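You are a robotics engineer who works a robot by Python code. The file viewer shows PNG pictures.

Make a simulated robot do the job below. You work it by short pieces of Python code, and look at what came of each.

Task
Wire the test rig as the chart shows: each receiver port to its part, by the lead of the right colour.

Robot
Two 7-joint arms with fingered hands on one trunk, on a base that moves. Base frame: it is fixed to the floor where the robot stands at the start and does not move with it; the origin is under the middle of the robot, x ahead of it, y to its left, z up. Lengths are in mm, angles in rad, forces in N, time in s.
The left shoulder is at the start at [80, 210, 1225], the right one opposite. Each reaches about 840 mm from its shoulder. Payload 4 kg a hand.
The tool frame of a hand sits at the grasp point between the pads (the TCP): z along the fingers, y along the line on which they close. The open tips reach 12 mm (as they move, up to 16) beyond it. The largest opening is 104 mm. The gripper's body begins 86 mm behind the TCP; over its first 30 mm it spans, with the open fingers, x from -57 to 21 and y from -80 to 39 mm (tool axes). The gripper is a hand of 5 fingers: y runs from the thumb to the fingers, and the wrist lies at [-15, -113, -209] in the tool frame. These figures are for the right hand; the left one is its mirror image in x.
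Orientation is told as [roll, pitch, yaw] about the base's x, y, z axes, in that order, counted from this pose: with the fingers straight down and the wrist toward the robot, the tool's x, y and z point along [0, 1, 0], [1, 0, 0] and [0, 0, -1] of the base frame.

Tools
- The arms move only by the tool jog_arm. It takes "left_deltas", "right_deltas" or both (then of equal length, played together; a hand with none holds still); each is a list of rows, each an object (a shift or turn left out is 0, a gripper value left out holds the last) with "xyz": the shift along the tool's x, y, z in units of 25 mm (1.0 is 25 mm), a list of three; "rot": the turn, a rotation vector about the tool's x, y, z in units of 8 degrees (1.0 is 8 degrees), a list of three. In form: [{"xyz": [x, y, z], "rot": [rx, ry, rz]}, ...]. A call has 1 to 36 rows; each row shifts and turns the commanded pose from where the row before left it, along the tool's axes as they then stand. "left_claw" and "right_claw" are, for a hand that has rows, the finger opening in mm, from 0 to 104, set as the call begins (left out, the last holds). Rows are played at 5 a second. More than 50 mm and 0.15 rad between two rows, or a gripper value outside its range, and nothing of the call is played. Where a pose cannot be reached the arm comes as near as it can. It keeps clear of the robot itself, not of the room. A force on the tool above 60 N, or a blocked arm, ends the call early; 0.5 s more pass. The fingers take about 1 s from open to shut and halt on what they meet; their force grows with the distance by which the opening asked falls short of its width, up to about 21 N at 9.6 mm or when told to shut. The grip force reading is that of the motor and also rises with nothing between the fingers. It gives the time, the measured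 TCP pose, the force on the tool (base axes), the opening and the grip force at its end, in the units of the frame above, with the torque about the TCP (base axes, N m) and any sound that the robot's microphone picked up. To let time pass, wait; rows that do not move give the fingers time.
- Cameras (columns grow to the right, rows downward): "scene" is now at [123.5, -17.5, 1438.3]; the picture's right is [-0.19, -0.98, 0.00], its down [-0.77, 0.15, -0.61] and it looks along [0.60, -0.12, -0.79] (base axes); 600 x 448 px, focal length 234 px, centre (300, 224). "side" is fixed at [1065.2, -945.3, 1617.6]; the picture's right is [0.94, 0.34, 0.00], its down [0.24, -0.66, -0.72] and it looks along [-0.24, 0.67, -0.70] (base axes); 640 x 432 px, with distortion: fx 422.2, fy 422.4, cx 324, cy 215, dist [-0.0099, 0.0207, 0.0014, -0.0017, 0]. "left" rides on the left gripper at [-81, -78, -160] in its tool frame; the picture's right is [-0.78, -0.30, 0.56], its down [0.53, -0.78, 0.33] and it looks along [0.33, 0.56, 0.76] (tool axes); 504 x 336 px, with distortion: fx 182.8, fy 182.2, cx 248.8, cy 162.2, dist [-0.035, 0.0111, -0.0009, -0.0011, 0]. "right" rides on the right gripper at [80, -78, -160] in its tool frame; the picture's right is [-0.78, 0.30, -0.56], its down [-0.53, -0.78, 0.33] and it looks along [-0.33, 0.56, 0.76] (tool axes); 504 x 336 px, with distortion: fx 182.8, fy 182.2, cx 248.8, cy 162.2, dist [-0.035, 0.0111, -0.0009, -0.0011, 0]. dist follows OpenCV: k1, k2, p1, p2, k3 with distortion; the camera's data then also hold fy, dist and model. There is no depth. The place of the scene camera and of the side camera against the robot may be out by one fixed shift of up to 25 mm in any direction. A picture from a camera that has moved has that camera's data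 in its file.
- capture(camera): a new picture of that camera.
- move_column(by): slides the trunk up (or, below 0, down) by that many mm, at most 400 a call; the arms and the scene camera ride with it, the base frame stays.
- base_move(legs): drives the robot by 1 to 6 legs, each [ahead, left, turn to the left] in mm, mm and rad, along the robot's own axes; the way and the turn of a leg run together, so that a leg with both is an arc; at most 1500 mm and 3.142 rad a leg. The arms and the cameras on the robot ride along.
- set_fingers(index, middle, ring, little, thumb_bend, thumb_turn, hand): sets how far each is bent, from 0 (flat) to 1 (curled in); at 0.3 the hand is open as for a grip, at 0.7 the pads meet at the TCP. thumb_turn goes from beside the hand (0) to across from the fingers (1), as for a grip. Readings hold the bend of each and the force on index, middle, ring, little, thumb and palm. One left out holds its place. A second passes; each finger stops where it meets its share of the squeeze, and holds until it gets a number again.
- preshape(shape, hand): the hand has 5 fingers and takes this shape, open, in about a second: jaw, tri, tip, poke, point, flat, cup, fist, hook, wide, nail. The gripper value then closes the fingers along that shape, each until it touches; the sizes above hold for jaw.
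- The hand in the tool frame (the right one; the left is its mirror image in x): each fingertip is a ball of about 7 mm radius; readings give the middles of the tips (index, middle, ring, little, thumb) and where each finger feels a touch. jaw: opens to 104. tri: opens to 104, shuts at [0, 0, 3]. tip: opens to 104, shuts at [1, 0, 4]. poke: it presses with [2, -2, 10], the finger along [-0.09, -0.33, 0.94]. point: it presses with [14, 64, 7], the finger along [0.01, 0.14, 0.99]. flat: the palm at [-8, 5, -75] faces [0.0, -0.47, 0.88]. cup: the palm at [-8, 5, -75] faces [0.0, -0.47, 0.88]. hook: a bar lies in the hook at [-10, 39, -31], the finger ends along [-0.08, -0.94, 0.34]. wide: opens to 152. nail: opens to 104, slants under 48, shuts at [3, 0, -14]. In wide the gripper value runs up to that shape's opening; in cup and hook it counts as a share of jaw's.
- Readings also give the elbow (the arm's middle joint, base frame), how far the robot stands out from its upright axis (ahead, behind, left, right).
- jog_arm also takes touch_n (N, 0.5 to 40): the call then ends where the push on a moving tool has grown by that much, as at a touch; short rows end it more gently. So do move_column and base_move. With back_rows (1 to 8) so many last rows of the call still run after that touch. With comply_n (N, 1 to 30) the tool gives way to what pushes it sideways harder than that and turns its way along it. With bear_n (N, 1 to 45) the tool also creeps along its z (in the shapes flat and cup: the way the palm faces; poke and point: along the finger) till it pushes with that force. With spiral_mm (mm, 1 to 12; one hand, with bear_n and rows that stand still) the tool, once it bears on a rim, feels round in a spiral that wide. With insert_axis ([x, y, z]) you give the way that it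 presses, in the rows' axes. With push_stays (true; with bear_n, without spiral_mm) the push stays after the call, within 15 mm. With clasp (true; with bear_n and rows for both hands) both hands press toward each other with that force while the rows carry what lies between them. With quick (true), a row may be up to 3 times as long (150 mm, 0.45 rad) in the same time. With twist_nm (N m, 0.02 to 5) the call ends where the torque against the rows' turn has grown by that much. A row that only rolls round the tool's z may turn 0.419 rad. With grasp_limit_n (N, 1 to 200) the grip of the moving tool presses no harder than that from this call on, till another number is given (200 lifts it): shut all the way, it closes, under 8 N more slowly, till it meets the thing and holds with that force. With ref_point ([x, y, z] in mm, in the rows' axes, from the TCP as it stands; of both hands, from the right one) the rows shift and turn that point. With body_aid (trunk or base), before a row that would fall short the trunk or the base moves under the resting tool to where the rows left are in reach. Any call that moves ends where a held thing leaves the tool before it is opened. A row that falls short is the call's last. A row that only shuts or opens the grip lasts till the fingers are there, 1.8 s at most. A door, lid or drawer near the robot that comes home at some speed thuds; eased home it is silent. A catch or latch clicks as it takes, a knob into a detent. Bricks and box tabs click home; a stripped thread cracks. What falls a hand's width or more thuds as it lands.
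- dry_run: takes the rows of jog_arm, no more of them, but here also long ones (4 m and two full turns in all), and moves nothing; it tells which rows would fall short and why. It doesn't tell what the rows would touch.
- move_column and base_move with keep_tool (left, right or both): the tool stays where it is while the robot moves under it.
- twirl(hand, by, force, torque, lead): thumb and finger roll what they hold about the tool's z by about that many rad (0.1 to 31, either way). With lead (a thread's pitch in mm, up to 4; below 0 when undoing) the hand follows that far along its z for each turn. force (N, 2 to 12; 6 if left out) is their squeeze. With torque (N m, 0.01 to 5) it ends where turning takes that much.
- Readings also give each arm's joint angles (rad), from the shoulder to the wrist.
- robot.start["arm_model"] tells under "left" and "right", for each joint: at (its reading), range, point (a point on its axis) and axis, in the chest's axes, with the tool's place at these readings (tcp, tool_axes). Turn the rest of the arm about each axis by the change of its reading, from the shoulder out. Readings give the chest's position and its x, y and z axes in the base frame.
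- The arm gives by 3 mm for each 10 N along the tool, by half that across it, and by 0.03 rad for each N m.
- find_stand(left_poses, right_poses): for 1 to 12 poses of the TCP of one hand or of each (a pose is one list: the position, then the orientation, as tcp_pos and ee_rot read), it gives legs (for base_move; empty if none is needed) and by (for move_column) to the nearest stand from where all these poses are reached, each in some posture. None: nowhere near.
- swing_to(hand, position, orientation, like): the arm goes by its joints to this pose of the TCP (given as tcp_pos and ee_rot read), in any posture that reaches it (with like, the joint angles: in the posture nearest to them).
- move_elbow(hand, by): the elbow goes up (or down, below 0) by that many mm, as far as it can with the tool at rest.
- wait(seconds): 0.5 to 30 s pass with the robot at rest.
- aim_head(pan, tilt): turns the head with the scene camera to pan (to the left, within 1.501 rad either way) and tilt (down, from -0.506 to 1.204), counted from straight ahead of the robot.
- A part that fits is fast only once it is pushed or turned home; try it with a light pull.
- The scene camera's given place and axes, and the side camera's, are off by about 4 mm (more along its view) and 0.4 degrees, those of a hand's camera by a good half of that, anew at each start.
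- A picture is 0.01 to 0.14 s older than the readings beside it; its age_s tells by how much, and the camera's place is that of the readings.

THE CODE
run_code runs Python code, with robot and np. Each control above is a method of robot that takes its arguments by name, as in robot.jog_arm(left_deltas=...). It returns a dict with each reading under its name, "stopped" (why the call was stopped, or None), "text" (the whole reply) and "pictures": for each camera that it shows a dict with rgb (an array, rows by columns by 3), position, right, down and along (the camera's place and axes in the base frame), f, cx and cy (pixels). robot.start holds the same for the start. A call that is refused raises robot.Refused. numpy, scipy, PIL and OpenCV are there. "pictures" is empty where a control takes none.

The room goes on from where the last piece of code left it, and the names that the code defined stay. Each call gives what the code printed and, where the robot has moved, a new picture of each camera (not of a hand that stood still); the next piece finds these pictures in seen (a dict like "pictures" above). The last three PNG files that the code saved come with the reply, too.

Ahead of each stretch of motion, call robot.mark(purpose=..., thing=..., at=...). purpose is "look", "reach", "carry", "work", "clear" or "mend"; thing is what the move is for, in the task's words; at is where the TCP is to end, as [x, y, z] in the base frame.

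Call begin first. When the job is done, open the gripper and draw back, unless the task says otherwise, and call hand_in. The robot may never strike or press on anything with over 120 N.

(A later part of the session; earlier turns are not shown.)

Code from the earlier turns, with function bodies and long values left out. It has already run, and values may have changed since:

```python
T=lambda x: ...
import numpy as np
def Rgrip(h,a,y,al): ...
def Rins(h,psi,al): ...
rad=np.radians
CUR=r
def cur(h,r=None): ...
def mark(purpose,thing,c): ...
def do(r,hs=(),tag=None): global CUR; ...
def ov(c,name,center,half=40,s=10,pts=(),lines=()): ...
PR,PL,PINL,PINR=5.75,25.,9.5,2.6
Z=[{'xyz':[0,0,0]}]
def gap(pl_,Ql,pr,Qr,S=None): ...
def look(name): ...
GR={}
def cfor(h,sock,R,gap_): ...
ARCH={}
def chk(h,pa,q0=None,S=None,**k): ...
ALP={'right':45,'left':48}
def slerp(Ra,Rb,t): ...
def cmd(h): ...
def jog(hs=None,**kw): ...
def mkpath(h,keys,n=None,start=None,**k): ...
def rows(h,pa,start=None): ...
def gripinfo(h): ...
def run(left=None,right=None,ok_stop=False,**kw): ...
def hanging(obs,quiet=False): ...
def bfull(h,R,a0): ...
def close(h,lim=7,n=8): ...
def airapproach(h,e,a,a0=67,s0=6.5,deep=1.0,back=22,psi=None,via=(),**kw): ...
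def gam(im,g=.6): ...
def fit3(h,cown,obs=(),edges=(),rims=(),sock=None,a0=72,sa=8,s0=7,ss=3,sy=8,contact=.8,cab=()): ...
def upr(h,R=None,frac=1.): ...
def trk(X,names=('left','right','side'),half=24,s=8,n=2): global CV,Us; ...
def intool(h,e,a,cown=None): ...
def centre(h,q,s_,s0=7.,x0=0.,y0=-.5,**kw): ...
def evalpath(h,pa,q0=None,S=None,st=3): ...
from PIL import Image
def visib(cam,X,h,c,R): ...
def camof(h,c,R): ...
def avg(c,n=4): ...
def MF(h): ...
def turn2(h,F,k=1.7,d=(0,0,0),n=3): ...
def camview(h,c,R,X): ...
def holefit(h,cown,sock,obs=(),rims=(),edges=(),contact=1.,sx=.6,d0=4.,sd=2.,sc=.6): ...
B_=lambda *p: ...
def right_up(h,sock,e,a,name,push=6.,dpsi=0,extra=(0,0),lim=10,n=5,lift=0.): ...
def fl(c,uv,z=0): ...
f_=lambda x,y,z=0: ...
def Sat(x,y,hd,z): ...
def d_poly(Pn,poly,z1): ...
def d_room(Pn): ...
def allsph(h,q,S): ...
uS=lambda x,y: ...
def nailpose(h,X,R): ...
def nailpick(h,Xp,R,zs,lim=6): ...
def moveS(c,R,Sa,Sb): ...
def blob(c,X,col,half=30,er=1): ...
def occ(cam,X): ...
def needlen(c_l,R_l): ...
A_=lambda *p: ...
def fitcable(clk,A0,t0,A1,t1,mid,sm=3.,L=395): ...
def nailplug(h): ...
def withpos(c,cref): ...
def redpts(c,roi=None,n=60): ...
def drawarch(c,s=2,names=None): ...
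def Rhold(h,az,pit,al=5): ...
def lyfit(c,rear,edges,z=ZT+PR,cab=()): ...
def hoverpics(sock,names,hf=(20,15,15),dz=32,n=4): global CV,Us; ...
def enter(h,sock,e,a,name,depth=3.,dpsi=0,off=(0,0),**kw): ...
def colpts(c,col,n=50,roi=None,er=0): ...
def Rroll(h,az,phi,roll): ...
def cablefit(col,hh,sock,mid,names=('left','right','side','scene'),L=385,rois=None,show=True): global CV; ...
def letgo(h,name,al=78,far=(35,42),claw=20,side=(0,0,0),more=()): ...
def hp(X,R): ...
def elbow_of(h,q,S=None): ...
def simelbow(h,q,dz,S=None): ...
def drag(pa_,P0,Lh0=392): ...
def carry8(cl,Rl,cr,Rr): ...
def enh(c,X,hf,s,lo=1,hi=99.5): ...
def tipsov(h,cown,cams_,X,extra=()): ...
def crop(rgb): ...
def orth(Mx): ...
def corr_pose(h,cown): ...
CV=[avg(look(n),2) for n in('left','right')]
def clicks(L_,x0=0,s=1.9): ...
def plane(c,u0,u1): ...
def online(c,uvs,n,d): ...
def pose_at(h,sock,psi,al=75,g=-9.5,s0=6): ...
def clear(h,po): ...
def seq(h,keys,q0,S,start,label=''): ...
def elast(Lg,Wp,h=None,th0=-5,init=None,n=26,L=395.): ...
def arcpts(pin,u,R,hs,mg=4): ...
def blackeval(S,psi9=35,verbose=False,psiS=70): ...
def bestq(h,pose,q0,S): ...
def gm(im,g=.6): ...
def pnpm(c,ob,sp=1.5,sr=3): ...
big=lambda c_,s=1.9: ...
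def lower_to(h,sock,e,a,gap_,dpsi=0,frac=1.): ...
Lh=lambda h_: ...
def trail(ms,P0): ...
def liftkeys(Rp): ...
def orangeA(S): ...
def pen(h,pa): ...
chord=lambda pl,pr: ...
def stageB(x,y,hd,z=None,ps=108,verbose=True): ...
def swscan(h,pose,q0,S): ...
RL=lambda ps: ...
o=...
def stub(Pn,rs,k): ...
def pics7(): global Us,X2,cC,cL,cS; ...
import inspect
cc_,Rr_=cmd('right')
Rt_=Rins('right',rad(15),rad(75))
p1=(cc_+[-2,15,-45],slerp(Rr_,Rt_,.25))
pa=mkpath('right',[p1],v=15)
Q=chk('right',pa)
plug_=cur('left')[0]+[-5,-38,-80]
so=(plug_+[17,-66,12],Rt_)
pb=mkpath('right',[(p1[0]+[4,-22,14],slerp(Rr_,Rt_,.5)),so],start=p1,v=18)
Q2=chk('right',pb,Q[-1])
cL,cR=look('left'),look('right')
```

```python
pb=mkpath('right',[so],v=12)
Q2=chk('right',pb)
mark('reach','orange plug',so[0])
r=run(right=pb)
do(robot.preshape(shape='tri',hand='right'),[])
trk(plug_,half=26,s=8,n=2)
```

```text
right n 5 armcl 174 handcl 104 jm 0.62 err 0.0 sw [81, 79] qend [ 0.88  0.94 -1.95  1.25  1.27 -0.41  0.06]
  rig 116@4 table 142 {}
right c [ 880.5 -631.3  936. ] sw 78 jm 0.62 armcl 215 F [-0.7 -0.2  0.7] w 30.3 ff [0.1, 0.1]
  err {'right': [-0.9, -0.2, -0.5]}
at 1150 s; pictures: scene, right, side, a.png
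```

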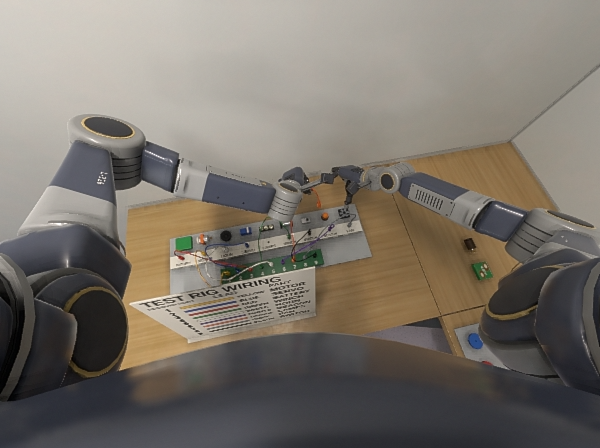

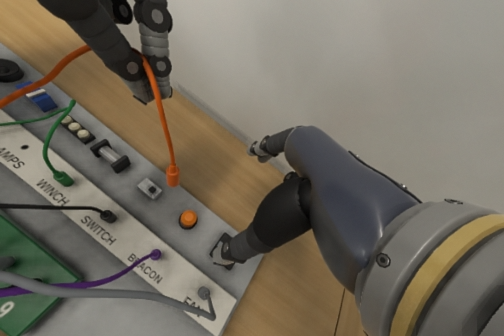

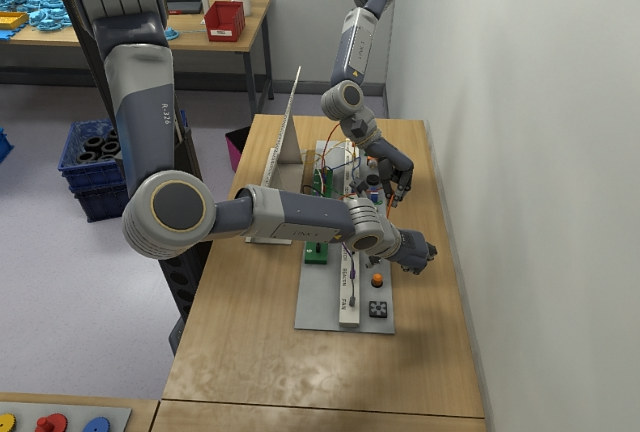

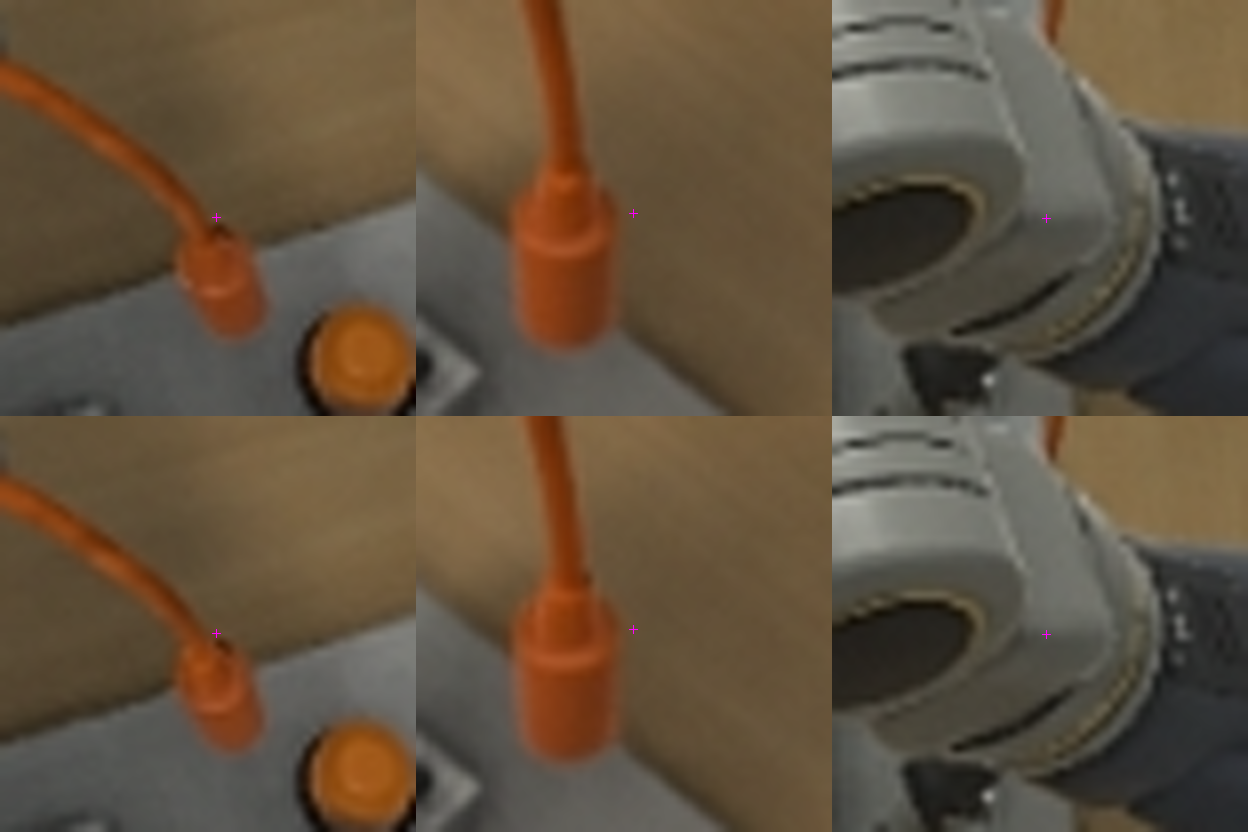

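```python
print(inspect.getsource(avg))
X0=plug_+[-8,2,0]
CV=[avg(n_) for n_ in ('left','right','scene')]
o=[ov(c_,None,X0,hf,s_) for c_,hf,s_ in zip(CV,(20,20,20),(16,16,16))];Us=[x[1] for x in o]
Image.fromarray(np.hstack([x[0] for x in o])).save('a.png')
```

```text
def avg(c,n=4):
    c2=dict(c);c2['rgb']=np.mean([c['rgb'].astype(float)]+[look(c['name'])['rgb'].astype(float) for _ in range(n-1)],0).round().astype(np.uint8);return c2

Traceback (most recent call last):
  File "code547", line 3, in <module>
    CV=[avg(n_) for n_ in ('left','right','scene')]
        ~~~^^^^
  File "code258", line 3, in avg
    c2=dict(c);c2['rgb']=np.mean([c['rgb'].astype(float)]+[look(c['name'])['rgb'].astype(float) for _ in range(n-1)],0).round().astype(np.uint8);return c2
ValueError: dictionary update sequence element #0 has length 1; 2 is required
at 1150 s; pictures: none, as the robot has not moved
```

```python
CV=[avg(look(n_)) for n_ in ('left','right','scene')]
o=[ov(c_,None,X0,hf,s_) for c_,hf,s_ in zip(CV,(20,20,20),(16,16,16))];Us=[x[1] for x in o]
Image.fromarray(np.hstack([x[0] for x in o])).save('a.png')
```

```text
at 1154 s; pictures: a.png
```

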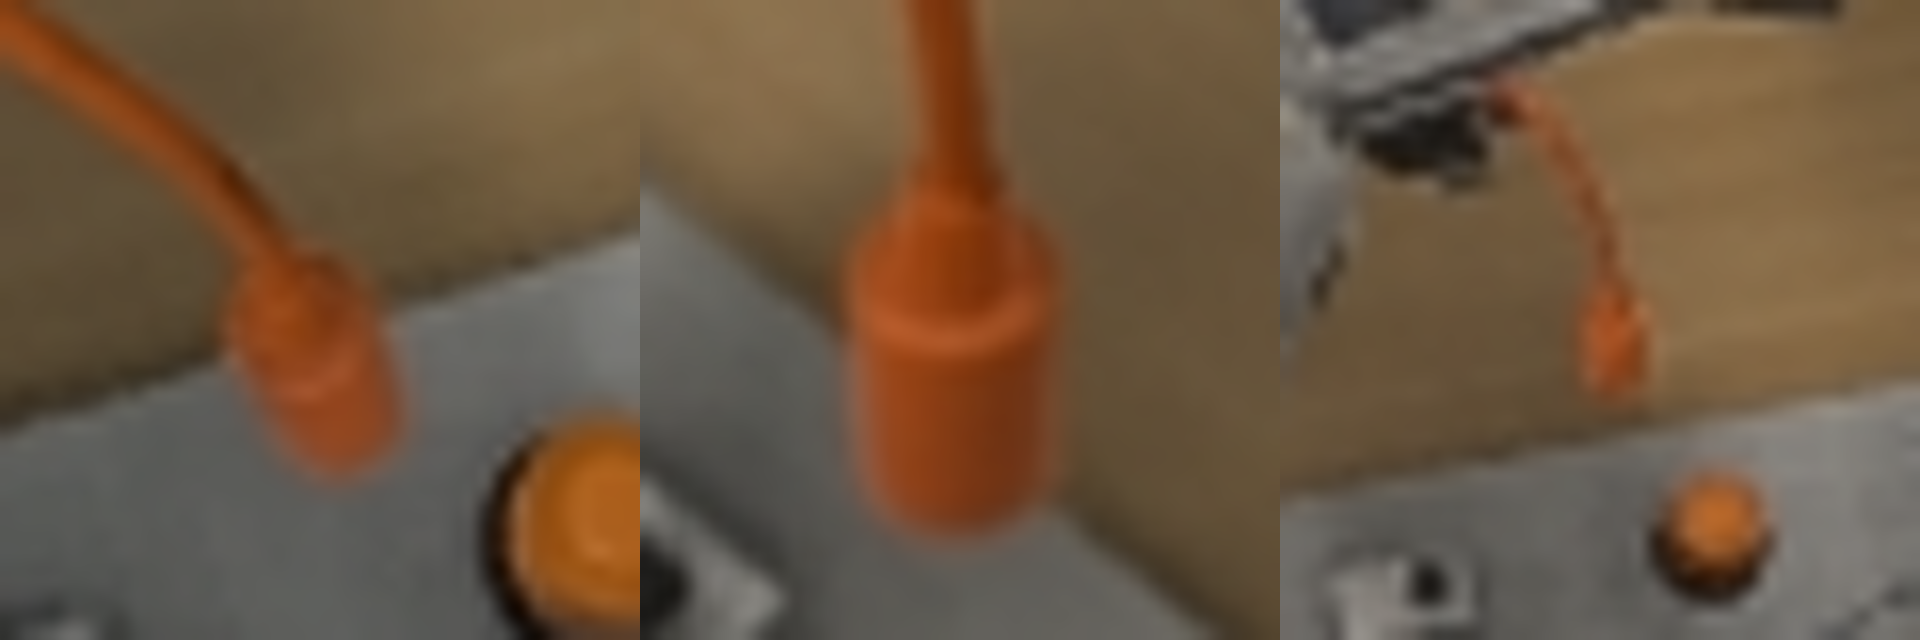

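```python
obsH=[(CV[0],Us[0](303,322),Us[0](338,422),.6),(CV[1],Us[1](310,280),Us[1](313,470),.5),(CV[2],Us[2](338,318),Us[2](333,372),.7)]
e,a=hanging(obsH)
hanging(obsH[:2]);hanging(obsH[1:]);
cR0=CV[1];obsR0=obsH[1]
for c_ in CV: print(c_['name'],np.linalg.norm(T(c_['position'])-e).round(0), 11.5*c_['f']/np.linalg.norm(T(c_['position'])-e)*16)
```

```text
rear [ 856.4 -561.   931.6] a [-0.09 -0.08 -0.99] res [ 0.3  0.4  0.3 -0.8  0.3 -0.3 -0.3 -0.1 -0.6  0.7  0.   1.2 -0.1 -0.1]
rear [ 856.6 -560.8  930.7] a [-0.1  -0.08 -0.99] res [-0.   0.5  0.  -0.6  0.2 -0.1 -0.4  0.2 -0.1 -0.1]
rear [ 855.1 -562.1  934.9] a [-0.07 -0.07 -0.99] res [ 0.1 -0.1  0.  -0.2  0.1  0.5  0.6  0.8 -0.1 -0.1]
left 260.0 129.61540092229674
right 200.0 168.3718262647339
scene 794.0 54.10718395026624
at 1154 s; pictures: none, as the robot has not moved
```

```python
e=np.array([856.,-561.3,932.5])
R2_=Rgrip('right',a,Rins('right',rad(15),0)[:,1],rad(76));b_=bfull('right',R2_,76)
mark('reach','orange plug',e+a*6)
r=airapproach('right',e-b_*6,a,a0=76,s0=6,deep=.5,psi=15,right_claw=26)
CV=[avg(look(n_),3) for n_ in ('left','right','scene')]
o=[ov(c_,None,e+a*8,hf,s_) for c_,hf,s_ in zip(CV,(20,20,20),(16,16,16))];Us=[x[1] for x in o]
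Image.fromarray(np.hstack([x[0] for x in o])).save('a.png')
```

```text
right n 8 armcl 162 handcl 118 jm 0.63 err 0.0 sw [78, 78, 77] qend [ 0.76  0.84 -1.89  1.35  0.77 -0.63  0.53]
  rig 97@7 table 129 {}
  gap 21
right c [ 856.6 -567.1  926.9] sw 77 jm 0.67 armcl 160 F [ 0.5 -0.  -0.6] w 24.9 ff [0.0, 0.0]
  err {'right': [0.3, 0.1, -0.0]}
at 1157 s; pictures: scene, right, side, a.png
```

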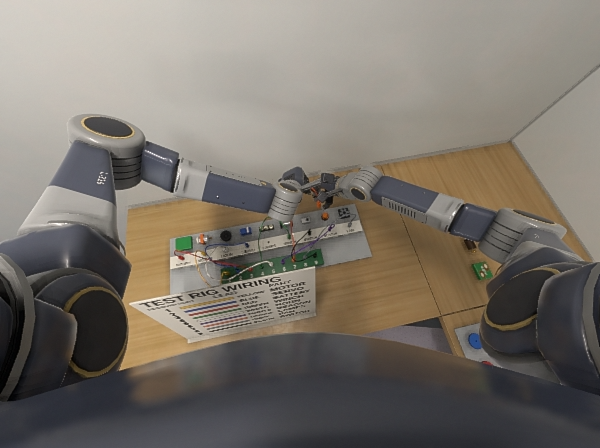

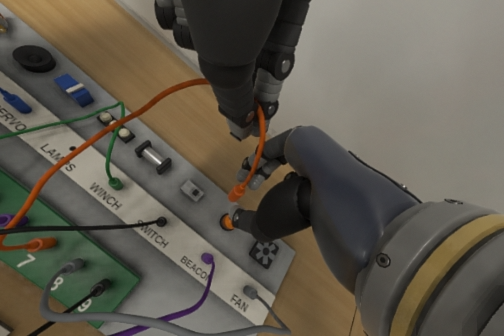

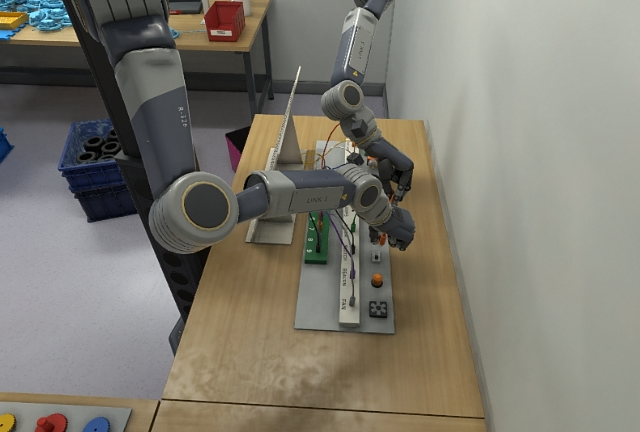

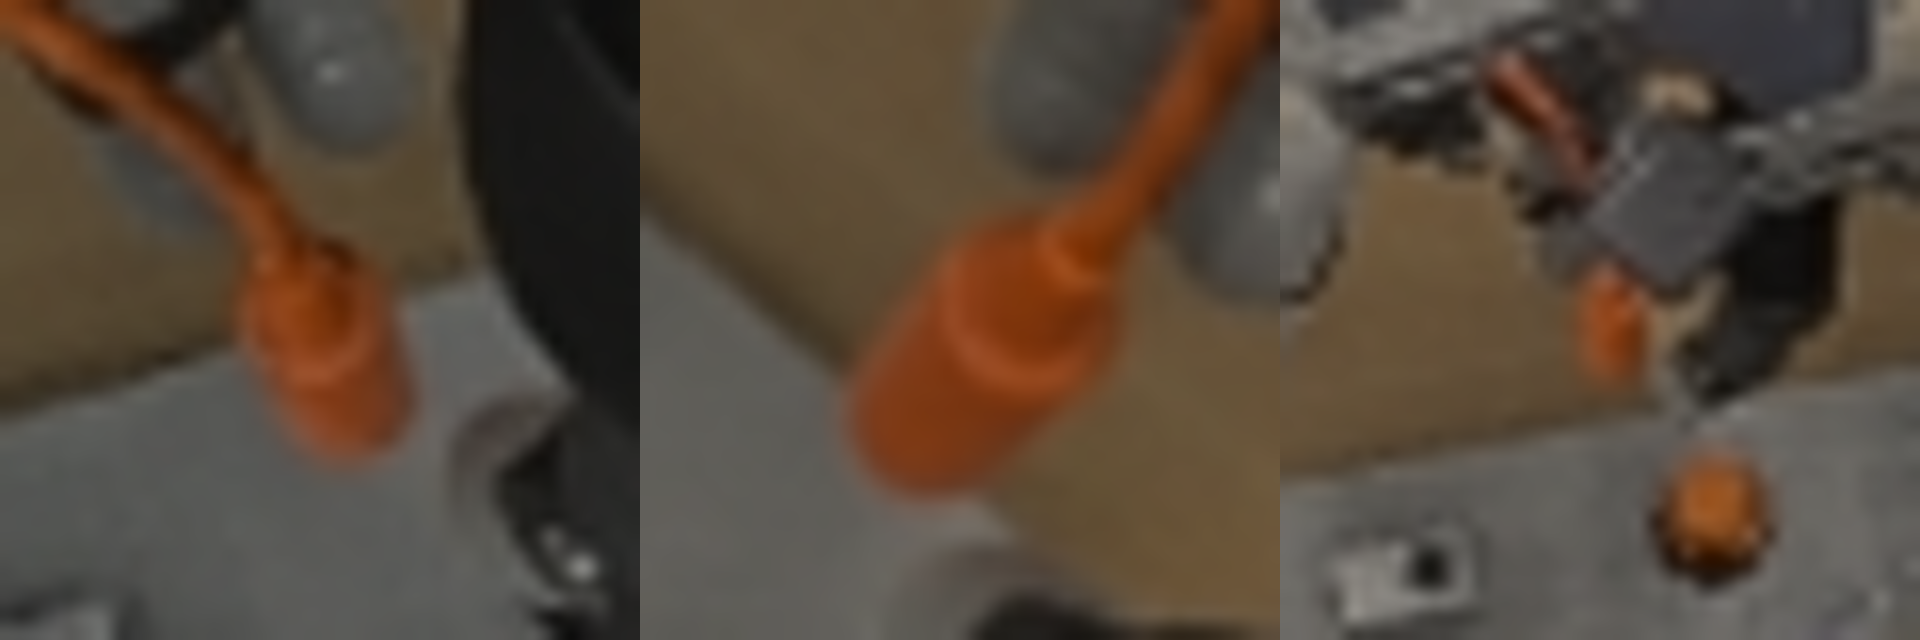

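```python
obsN=[(CV[0],Us[0](315,312),Us[0](350,405),.8),(CV[1],Us[1](390,305),Us[1](288,420),.4),(cR0,obsR0[1],obsR0[2],.4)]
e,a=hanging(obsN);q_,s_=intool('right',e,a)
e2,a2=hanging(obsN[1:]);intool('right',e2,a2)
cS=avg(look('side'),3)
im,US=ov(cS,'a.png',e+a*10,22,16,pts=[e,e+a*PL,e+a*(PL+PINL)])
```

```text
rear [ 855.1 -562.1  935.4] a [-0.08 -0.09 -0.99] res [ 2.2 -0.4  2.  -1.  -0.6 -0.  -1.3 -0.1  0.1 -0.7  0.5 -0.3 -0.1 -0.1]
  axis at fingertip level: xy [ 5.3 -1. ] s 7.5 alpha 75 ay 1
rear [ 854.8 -562.4  936.1] a [-0.07 -0.09 -0.99] res [ 0.   0.5 -0.7  0.3  0.  -0.6  0.6 -0.2 -0.1 -0.1]
  axis at fingertip level: xy [ 5.1 -1.4] s 8.3 alpha 75 ay 1
at 1157 s; pictures: a.png
```

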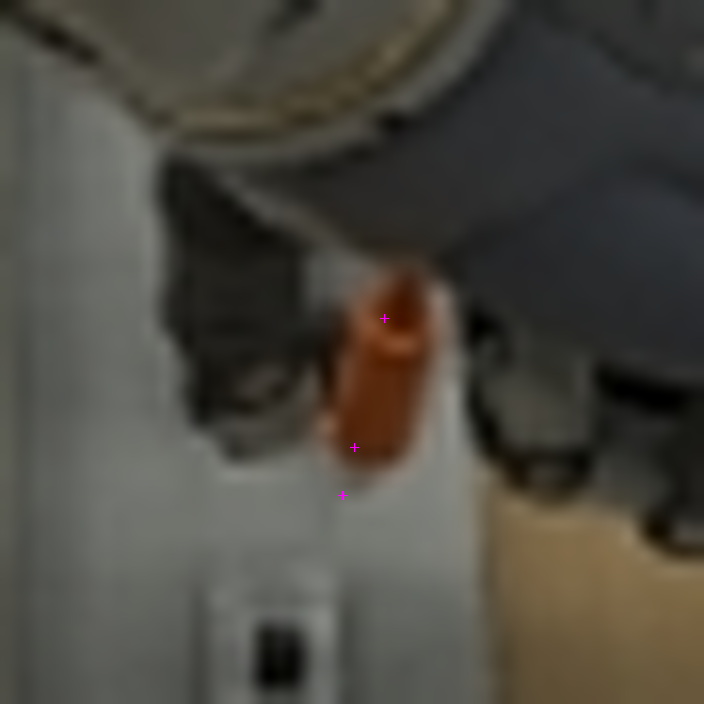

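```python
mark('reach','orange plug',e+a*6)
r=centre('right',np.array([5.2,-1.1]),8.0,s0=6,x0=0.,y0=0.)
CV=[avg(look(n_),2) for n_ in ('left','right','side')]
o=[ov(c_,None,e+a*8,hf,s_,pts=[e2,e2+a2*PL]) for c_,hf,s_ in zip(CV,(20,20,20),(16,16,16))];Us=[x[1] for x in o]
Image.fromarray(np.hstack([gam(x[0]) for x in o])).save('a.png')
intool('right',e2,a2)
```

```text
right c [ 853.7 -562.3  931.3] sw 77 jm 0.67 armcl 155 F [-0.9 -0.1 -0.2] w 24.0 ff [0.0, 0.0]
  axis at fingertip level: xy [-0.2  0.6] s 5.1 alpha 75 ay 1
at 1158 s; pictures: scene, right, side, a.png
```

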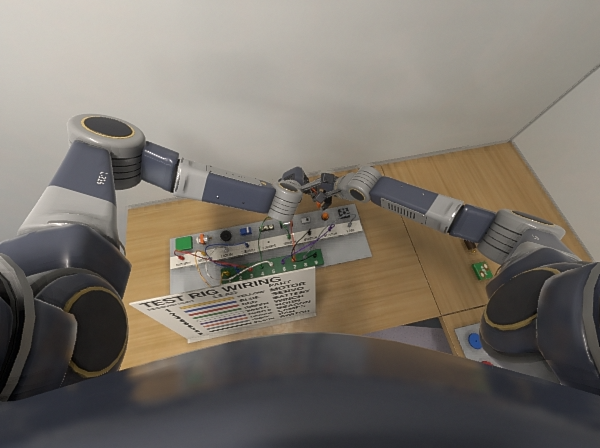

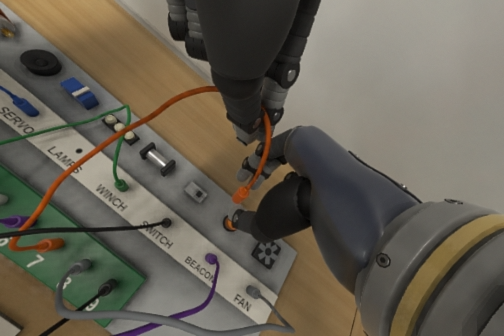

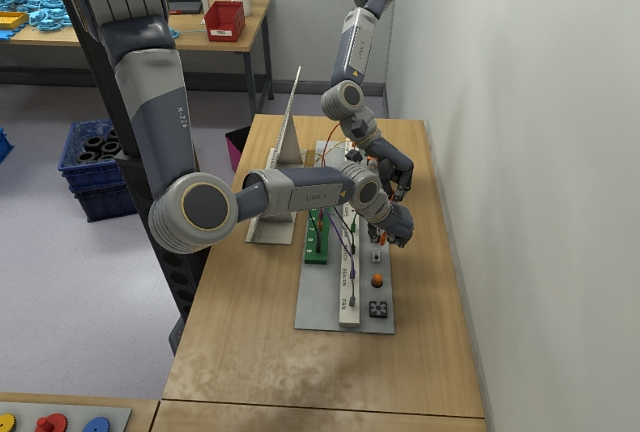

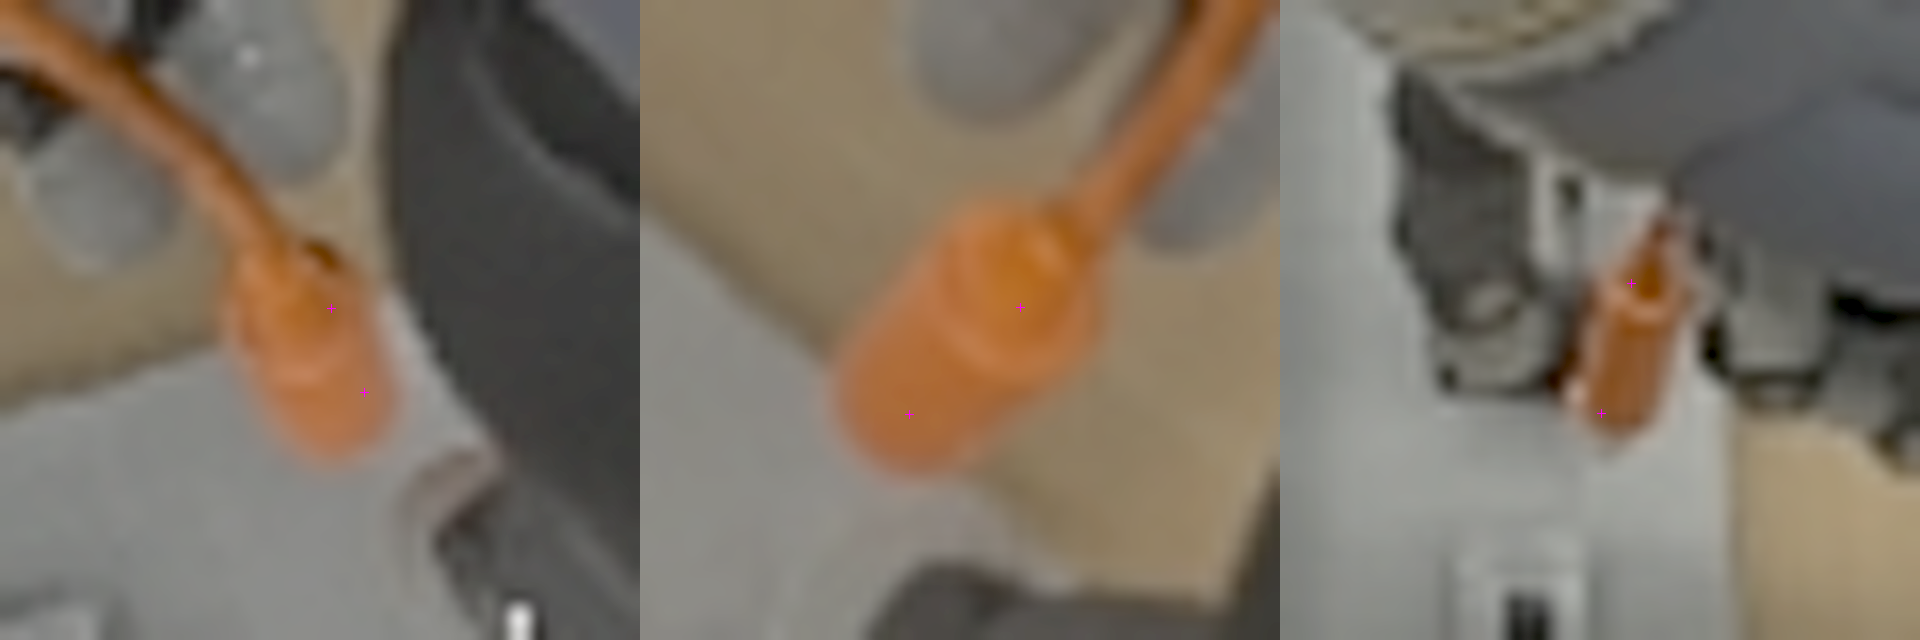

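```python
obsM=[(CV[0],Us[0](297+26,313-3),Us[0](333+20,405-8),.8),(CV[1],Us[1](378,288),Us[1](272,400),.4),(CV[2],Us[2](363-10,290-4),Us[2](335-10,405),.7)]
e3,a3=hanging(obsM);q_,s_=intool('right',e3,a3)
print(np.array(CUR['right_fingertips']).round(1))
tipsov('right',None,[(CV[0],20,16),(CV[1],22,14),(CV[2],20,16)][:1]+[(CV[1],20,16),(CV[2],20,16)],e3+a3*6) if False else None
```

```text
rear [ 855.5 -561.5  936.4] a [-0.07 -0.1  -0.99] res [-0.4 -0.6  0.1 -0.9 -0.   0.4 -0.4  0.1  0.2 -0.8  0.   0.3 -0.1 -0.1]
  axis at fingertip level: xy [0.4 1.4] s 5.4 alpha 75 ay 1
[[  9.5  19.8   4.7]
 [ -9.3  20.4   3.7]
 [-25.2  -7.1 -55. ]
 [-36.   -7.8 -62.2]
 [  0.2 -20.9   3. ]]
at 1158 s; pictures: none, as the robot has not moved
```

```python
r=close('right',7)
CV=[avg(look(n_),3) for n_ in ('left','right','side')]
o=[ov(c_,None,e3+a3*8,hf,s_) for c_,hf,s_ in zip(CV,(20,20,20),(16,16,16))];Us=[x[1] for x in o]
Image.fromarray(np.hstack([gam(x[0]) for x in o])).save('a.png')
```

```text
right c [ 853.7 -562.5  931.2] sw 77 jm 0.67 armcl 155 F [0.6 0.2 1.1] w 4.4 ff [5.1, 6.4]
  tips [[8.5, 8.3, 4.2], [-8.4, 7.3, 3.3], [0.2, -11.2, 3.4]] touch [[6.3, 4.1, 2.8], [-3.5, 4.3, 6.8], None, None, [-0.2, -4.9, 2.7]] [5.1, 2.3, 0.1, 0.0, 6.4, 0.1]
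at 1161 s; pictures: scene, right, side, a.png
```

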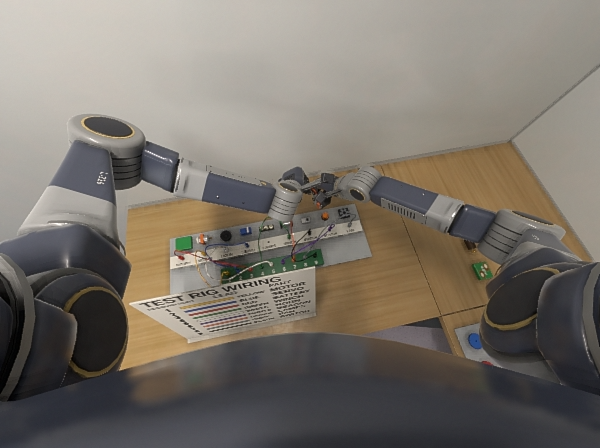

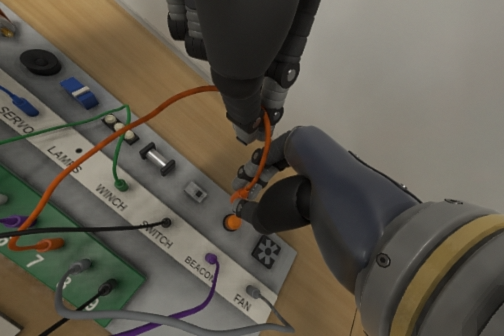

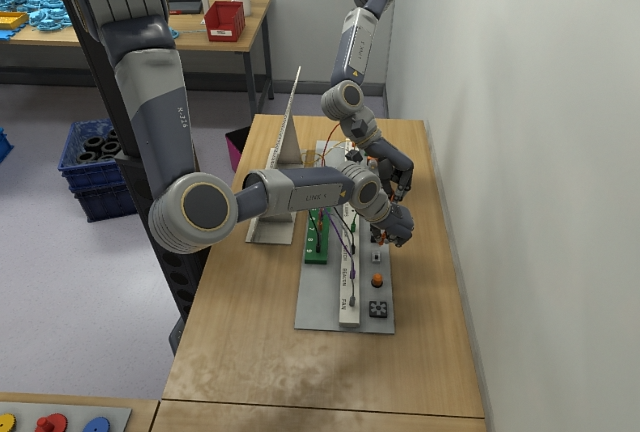

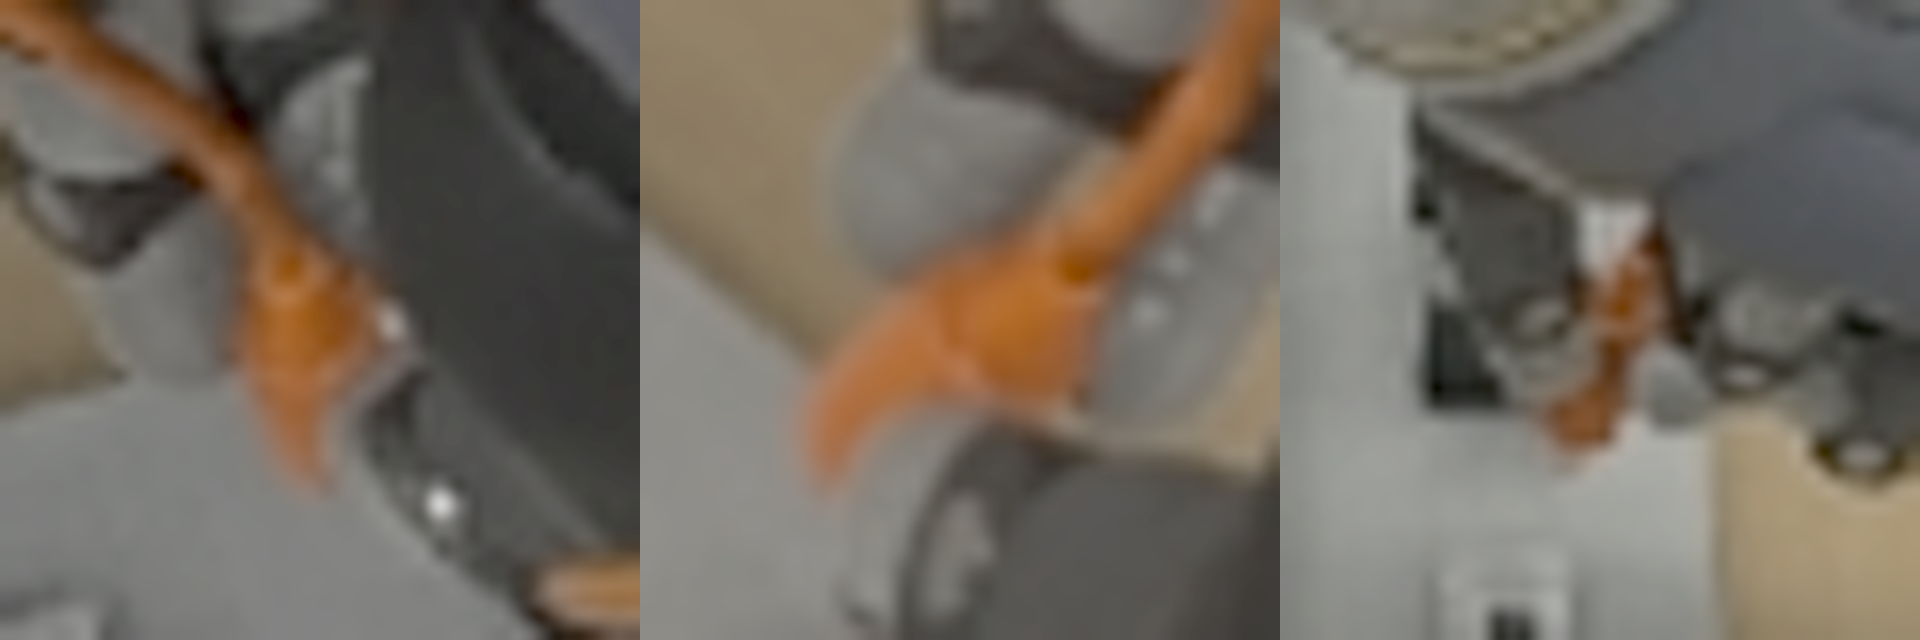

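```python
e,a=fit3('right',None if False else CV[1],obs=[(CV[1],Us[1](380,335),0,.5),(CV[2],Us[2](345-10,305-4),0,.7),(CV[2],Us[2](300-10,425),PL,.7),(CV[0],Us[0](305+26,335-3),0,.8)],edges=[(CV[1],Us[1](200,345),.5),(CV[1],Us[1](260,280),.5)],rims=[(CV[1],Us[1](168,435),PL,.5)],a0=75,s0=6)
```

```text
right alpha 79.1 ay 1.4 s 4.2 rear(tool) [ 0.8 -0.5 -0.7] a [-0.08 -0.02 -1.  ] tip-hole  sd [1.  0.7 1. ] 
  res [-1.7 -2.  -0.1  0.2  1.1 -0.  -0.3 -1.5 -0.4  1.1 -0.3  2.8 -0.  -1.  -0.6  0.5  0.2]
at 1161 s; pictures: none, as the robot has not moved
```

```python
print(ALP['right'],GR['right'])
for k,v in ARCH.items(): print(k,len(v))
for ps in (30,45,60,70,80,90,100):
    R_=Rins('right',rad(ps),rad(ALP['right']))
    po=(cfor('right','LAMPS',R_,-9.5),R_);ph=(cfor('right','LAMPS',R_,20),R_)
    pa=mkpath('right',[(np.array([870,-470,985.]),slerp(cmd('right')[1],R_,.55)),(ph[0]+[8,-10,35],slerp(cmd('right')[1],R_,.95)),ph,po],v=22)
    ev,Q=evalpath('right',pa)
    print(ps,ev,clear('right',po),clear('right',ph),Q[-1].round(2))
```

```text
79.14195372106684 (array([ 0.29, -0.45, -4.25]), array([-0.19,  0.02,  0.98]))
green 47
blue 47
white 47
yellow 50
red 47
purple 47
grey 47
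black 47
30 {'j2': 0.89, 'jm': 0.69, 'q6': 0.43, 'arm': 27, 'body': 72, 'hcl': 47, 'err': 0.0, 'dq': 0.08} ({'green': 0, 'purple': 6, 'black': 4}, 47) ({'green': 8}, 48) [ 0.2   0.52 -1.7   1.06  0.24 -0.43  0.82]
45 {'j2': 0.96, 'jm': 0.69, 'q6': 0.28, 'arm': 58, 'body': 87, 'hcl': 50, 'err': 0.0, 'dq': 0.09} ({'green': 2, 'purple': 14, 'black': 16}, 50) ({'green': 10}, 51) [ 0.13  0.7  -1.86  0.98  0.85 -0.28  0.31]
60 {'j2': 1.01, 'jm': 0.68, 'q6': 0.4, 'arm': 85, 'body': 83, 'hcl': 59, 'err': 0.0, 'dq': 0.13} ({'green': 8}, 59) ({'green': 16}, 60) [ 0.07  0.7  -1.73  0.87  1.55 -0.4  -0.63]
70 {'j2': 1.03, 'jm': 0.68, 'q6': 0.56, 'arm': 94, 'body': 76, 'hcl': 68, 'err': 0.0, 'dq': 0.14} ({'green': 10}, 68) ({'green': 17}, 69) [-0.01  0.7  -1.6   0.76  1.7  -0.56 -0.97]
80 {'j2': 1.03, 'jm': 0.6, 'q6': 0.61, 'arm': 102, 'body': 71, 'hcl': 80, 'err': 0.0, 'dq': 0.18} ({'green': 9}, 80) ({}, 81) [-0.11  0.73 -1.52  0.64  1.82 -0.7  -1.22]
90 {'j2': 1.03, 'jm': 0.44, 'q6': 0.6, 'arm': 106, 'body': 65, 'hcl': 93, 'err': 0.0, 'dq': 0.2} ({'green': 9}, 93) ({}, 94) [-0.23  0.77 -1.45  0.48  1.91 -0.85 -1.44]
100 {'j2': 1.03, 'jm': 0.23, 'q6': 0.6, 'arm': 105, 'body': 58, 'hcl': 100, 'err': 0.0, 'dq': 0.21} ({'green': 9}, 108) ({}, 109) [-0.4   0.82 -1.39  0.26  2.   -1.   -1.66]
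at 1161 s; pictures: none, as the robot has not moved
```

```python
cl_,Rl_=cmd('left');zl=Rl_[:,2]
Rpark=Rins('left',rad(10),rad(67))
pl0=[(cl_,Rl_)]*3
plA=pl0+mkpath('left',[(cl_-zl*34,Rl_),(cl_-zl*34+[12,70,45],slerp(Rl_,Rpark,.3)),(np.array([885,-310,1050.]),slerp(Rl_,Rpark,.8)),(np.array([880,-225,990.]),Rpark)],v=24)
evl,Ql=evalpath('left',plA);print(evl,len(plA),clear('left',plA[-1]),[clear('left',p_)[0] for p_ in plA[::3]])
RH=Rins('right',rad(70),rad(ALP['right']));RH=upr('right',RH)
ph=(cfor('right','LAMPS',RH,24),RH);cr_,Rr_=cmd('right')
prA=mkpath('right',[(np.array([868,-480,950.]),slerp(Rr_,RH,.45)),(ph[0]+[25,-35,55],slerp(Rr_,RH,.85)),(ph[0]+[2,-3,18],RH),ph],v=18)
prA=[cmd('right')]*9+prA
evr,Qr=evalpath('right',prA);print(evr,len(prA),ph[0],Qr[-1].round(2))
print('gap',gap(plA,Ql,prA,Qr),[gap(plA[min(i,len(plA)-1):][:1],Ql[min(i,len(plA)-1):][:1],prA[i:i+1],Qr[i:i+1]) for i in range(0,len(prA),2)])
print({k:np.array(v).round(0)[9::2].tolist() for k,v in pen('right',prA).items() if min(v)<20})
print(robot.dry_run(right_deltas=rows('right',prA[9:]))['text'][:500])
```

```text
{'j2': 1.51, 'jm': 0.13, 'q6': 0.11, 'arm': 94, 'body': 146, 'hcl': 119, 'err': 0.0, 'dq': 0.09} 20 ({}, 121) [{}, {}, {}, {}, {}, {}, {}]
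{'j2': 0.97, 'jm': 0.68, 'q6': 0.57, 'arm': 107, 'body': 92, 'hcl': 71, 'err': 0.0, 'dq': 0.11} 26 [ 791.4  -366.46  877.31] [ 0.06  0.78 -1.71  0.92  1.6  -0.57 -0.74]
gap 17 [17, 17, 25, 54, 93, 127, 136, 141, 146, 149, 133, 116, 113]
{'green': [124.0, 102.0, 78.0, 53.0, 20.0, 11.0, 35.0, 32.0, 21.0]}
right hand would fall short: row 9, 10, 11, 12, 13, 14, 15, 16, 17 (row 9: the arm would meet the other arm; short by 18.0 mm and 0.07 rad; the last pose is in reach with the trunk moved by -450.0 mm; with body_aid the robot looks for a place from which the rows are in reach)
right fingertips at the last pose, as now bent (base frame): [[856.0, -115.0, 878.0], [872.0, -117.0, 876.0], [901.0, -129.0, 940.0], [914.0, -130.0, 942.0], [863.0, -134.0, 878.0]]
at 1161 s; pictures: scene, side
```

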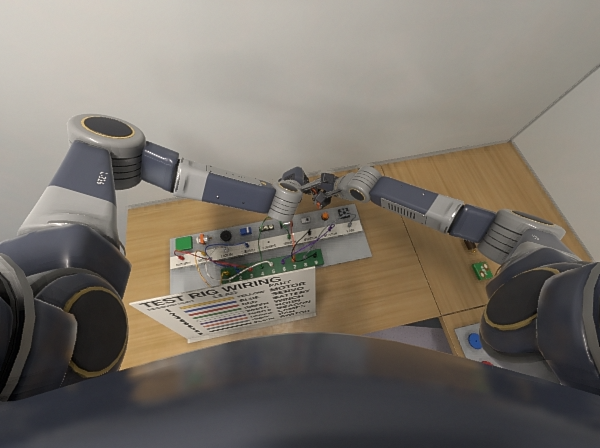

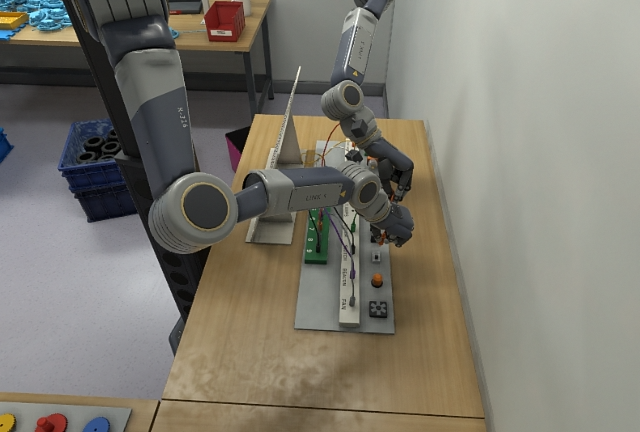

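```python
for ps,alp,X in [(10,67,(880,-225,990)),(-4,67,(880,-225,990)),(-4,67,(880,-230,1020)),(-4,75,(880,-230,1000)),(10,80,(880,-230,1000)),(20,80,(880,-240,1000)),(-15,67,(880,-230,1000)),(30,75,(880,-240,1000))]:
    Rp=Rins('left',rad(ps),rad(alp))
    pl_=pl0+mkpath('left',[(cl_-zl*34,Rl_),(cl_-zl*34+[12,70,35],slerp(Rl_,Rp,.3)),(np.array([885,-320,1050.]),slerp(Rl_,Rp,.8)),(np.array(X,float),Rp)],v=24)
    ev,Q=evalpath('left',pl_);print(ps,alp,X,ev,Q[-1].round(2),clear('left',pl_[-1]))
print(np.array(CUR['left_joint angles']).round(2))
```

```text
10 67 (880, -225, 990) {'j2': 1.5, 'jm': 0.13, 'q6': 0.11, 'arm': 94, 'body': 146, 'hcl': 118, 'err': 0.0, 'dq': 0.09} [ 1.34  1.36 -2.44  1.66 -0.25 -0.11  2.13] ({}, 121)
-4 67 (880, -225, 990) {'j2': 1.46, 'jm': 0.08, 'q6': 0.4, 'arm': 94, 'body': 146, 'hcl': 121, 'err': 0.0, 'dq': 0.08} [ 1.32  1.35 -2.49  1.76 -0.29 -0.4   2.35] ({}, 125)
-4 67 (880, -230, 1020) {'j2': 1.47, 'jm': 0.09, 'q6': 0.43, 'arm': 94, 'body': 146, 'hcl': 120, 'err': 0.0, 'dq': 0.08} [ 1.3   1.44 -2.47  1.85 -0.21 -0.43  2.35] ({}, 125)
-4 75 (880, -230, 1000) {'j2': 1.5, 'jm': 0.05, 'q6': 0.6, 'arm': 94, 'body': 146, 'hcl': 120, 'err': 0.0, 'dq': 0.07} [ 1.16  1.44 -2.51  1.84 -0.1  -0.6   2.28] ({}, 125)
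10 80 (880, -230, 1000) {'j2': 1.57, 'jm': 0.05, 'q6': 0.46, 'arm': 94, 'body': 146, 'hcl': 120, 'err': 0.0, 'dq': 0.07} [ 1.13  1.49 -2.52  1.81 -0.09 -0.46  2.09] ({}, 124)
20 80 (880, -240, 1000) {'j2': 1.6, 'jm': 0.06, 'q6': 0.3, 'arm': 94, 'body': 146, 'hcl': 113, 'err': 0.0, 'dq': 0.08} [ 1.12  1.5  -2.5   1.76 -0.12 -0.3   1.99] ({}, 115)
-15 67 (880, -230, 1000) {'j2': 1.42, 'jm': 0.05, 'q6': 0.66, 'arm': 88, 'body': 146, 'hcl': 117, 'err': 0.0, 'dq': 0.07} [ 1.24  1.37 -2.52  1.85 -0.22 -0.66  2.5 ] ({}, 117)
30 75 (880, -240, 1000) {'j2': 1.6, 'jm': 0.1, 'q6': 0.0, 'arm': 94, 'body': 146, 'hcl': 103, 'err': 0.0, 'dq': 0.11} [ 1.16  1.49 -2.46  1.64 -0.14  0.01  1.89] ({}, 104)
[ 0.29  1.17 -2.14  1.6   0.23 -1.06  2.41]
at 1161 s; pictures: none, as the robot has not moved
```

```python
Rp=Rins('left',rad(0),rad(62))
plA=pl0+mkpath('left',[(cl_-zl*34,Rl_),(cl_-zl*34+[12,70,30],slerp(Rl_,Rp,.3)),(np.array([885,-335,1050.]),slerp(Rl_,Rp,.8)),(np.array([882,-250,1005.]),Rp)],v=24)
ev,Ql=evalpath('left',plA);print(ev,clear('left',plA[-1]),gap(plA[-1:],Ql[-1:],prA,Qr))
mark('clear','orange lead',plA[-1][0])
r=run(left=plA,left_claw=34,ok_stop=True);print(r['text'][:200])
gripinfo('right')
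cL,cR=look('left'),look('right')
Image.fromarray(np.hstack([big(cL),big(cR)])).save('a.png')
```

```text
{'j2': 1.43, 'jm': 0.13, 'q6': 0.28, 'arm': 94, 'body': 146, 'hcl': 120, 'err': 0.0, 'dq': 0.09} ({}, 123) 92
left c [ 881.  -248.9 1005.6] sw 91 jm 0.13 armcl 103 F [-0.2  0.3  0.5] w 33.2 ff [0.1, 0.0]
  err {'left': [-1.0, 1.1, 0.6]}
clock: 1166.1
left_tcp_pos: [914.8, 17.4, 1008.5]
left_ee_rot: [-0.484, 0.0, 0.294]
left_ft_force: [-0.3, 0.2, 0.5]
left_torque: [0.0, -0.01, 0.01]
left_grip_width: 33.2
left_finger_force: 0.0
left_sh
  tips [[10.2, 9.3, 4.9], [-8.8, 5.4, 3.5], [0.2, -11.2, 3.4]] touch [[6.4, 4.3, 3.5], [-4.5, 4.0, 6.4], None, None, [1.5, -4.8, 3.3]] [5.3, 2.0, 0.0, 0.0, 4.7, 0.1]
at 1166 s; pictures: scene, left, side, a.png
```

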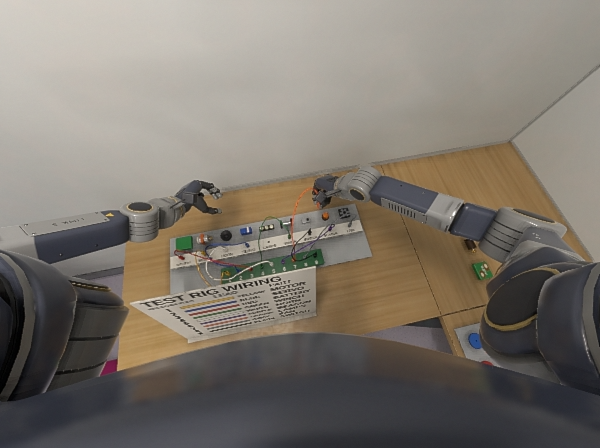

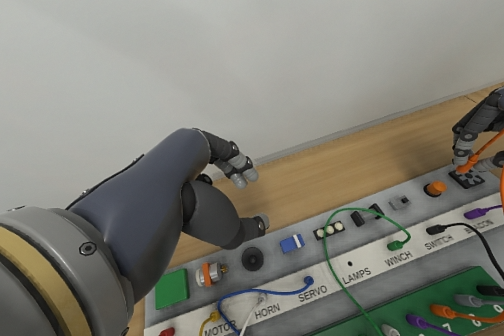

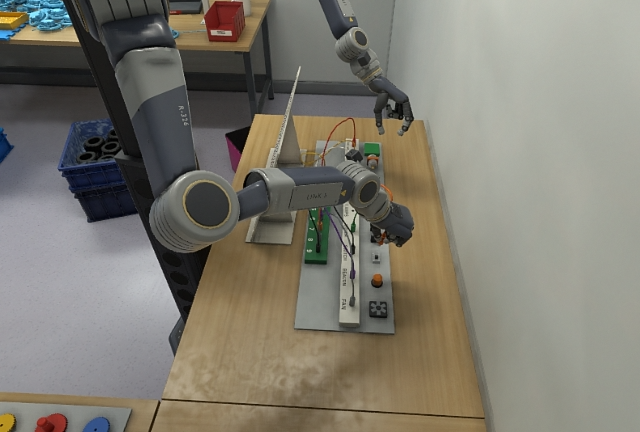

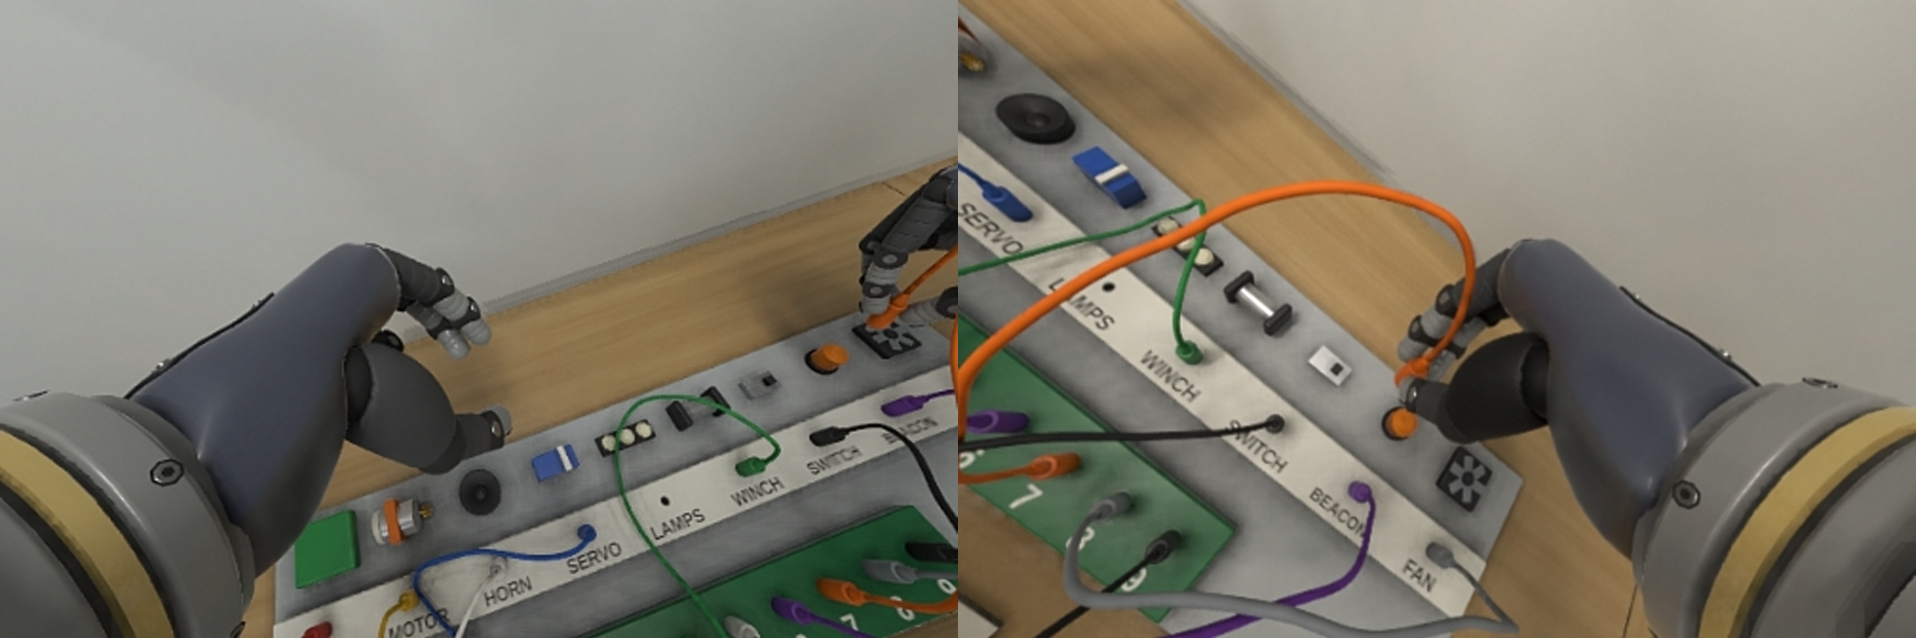

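```python
cs_=[avg(look(n_),3) for n_ in ('left','right','side')];CV=cs_
X_=cur('right')[0]+[0,0,-4]
o=[ov(c_,None,X_,hf,s_,lines=[]) for c_,hf,s_ in zip(CV,(20,20,20),(16,16,16))];Us=[x[1] for x in o]
Image.fromarray(np.hstack([gam(x[0]) for x in o])).save('a.png')
r_=robot.dry_run(right_deltas=rows('right',prA[9:]));print(r_['text'][:400])
```

```text
every row is in reach
right fingertips at the last pose, as now bent (base frame): [[854.0, -114.0, 877.0], [873.0, -118.0, 875.0], [901.0, -128.0, 940.0], [914.0, -130.0, 941.0], [863.0, -134.0, 878.0]]
at 1166 s; pictures: scene, side, a.png
```

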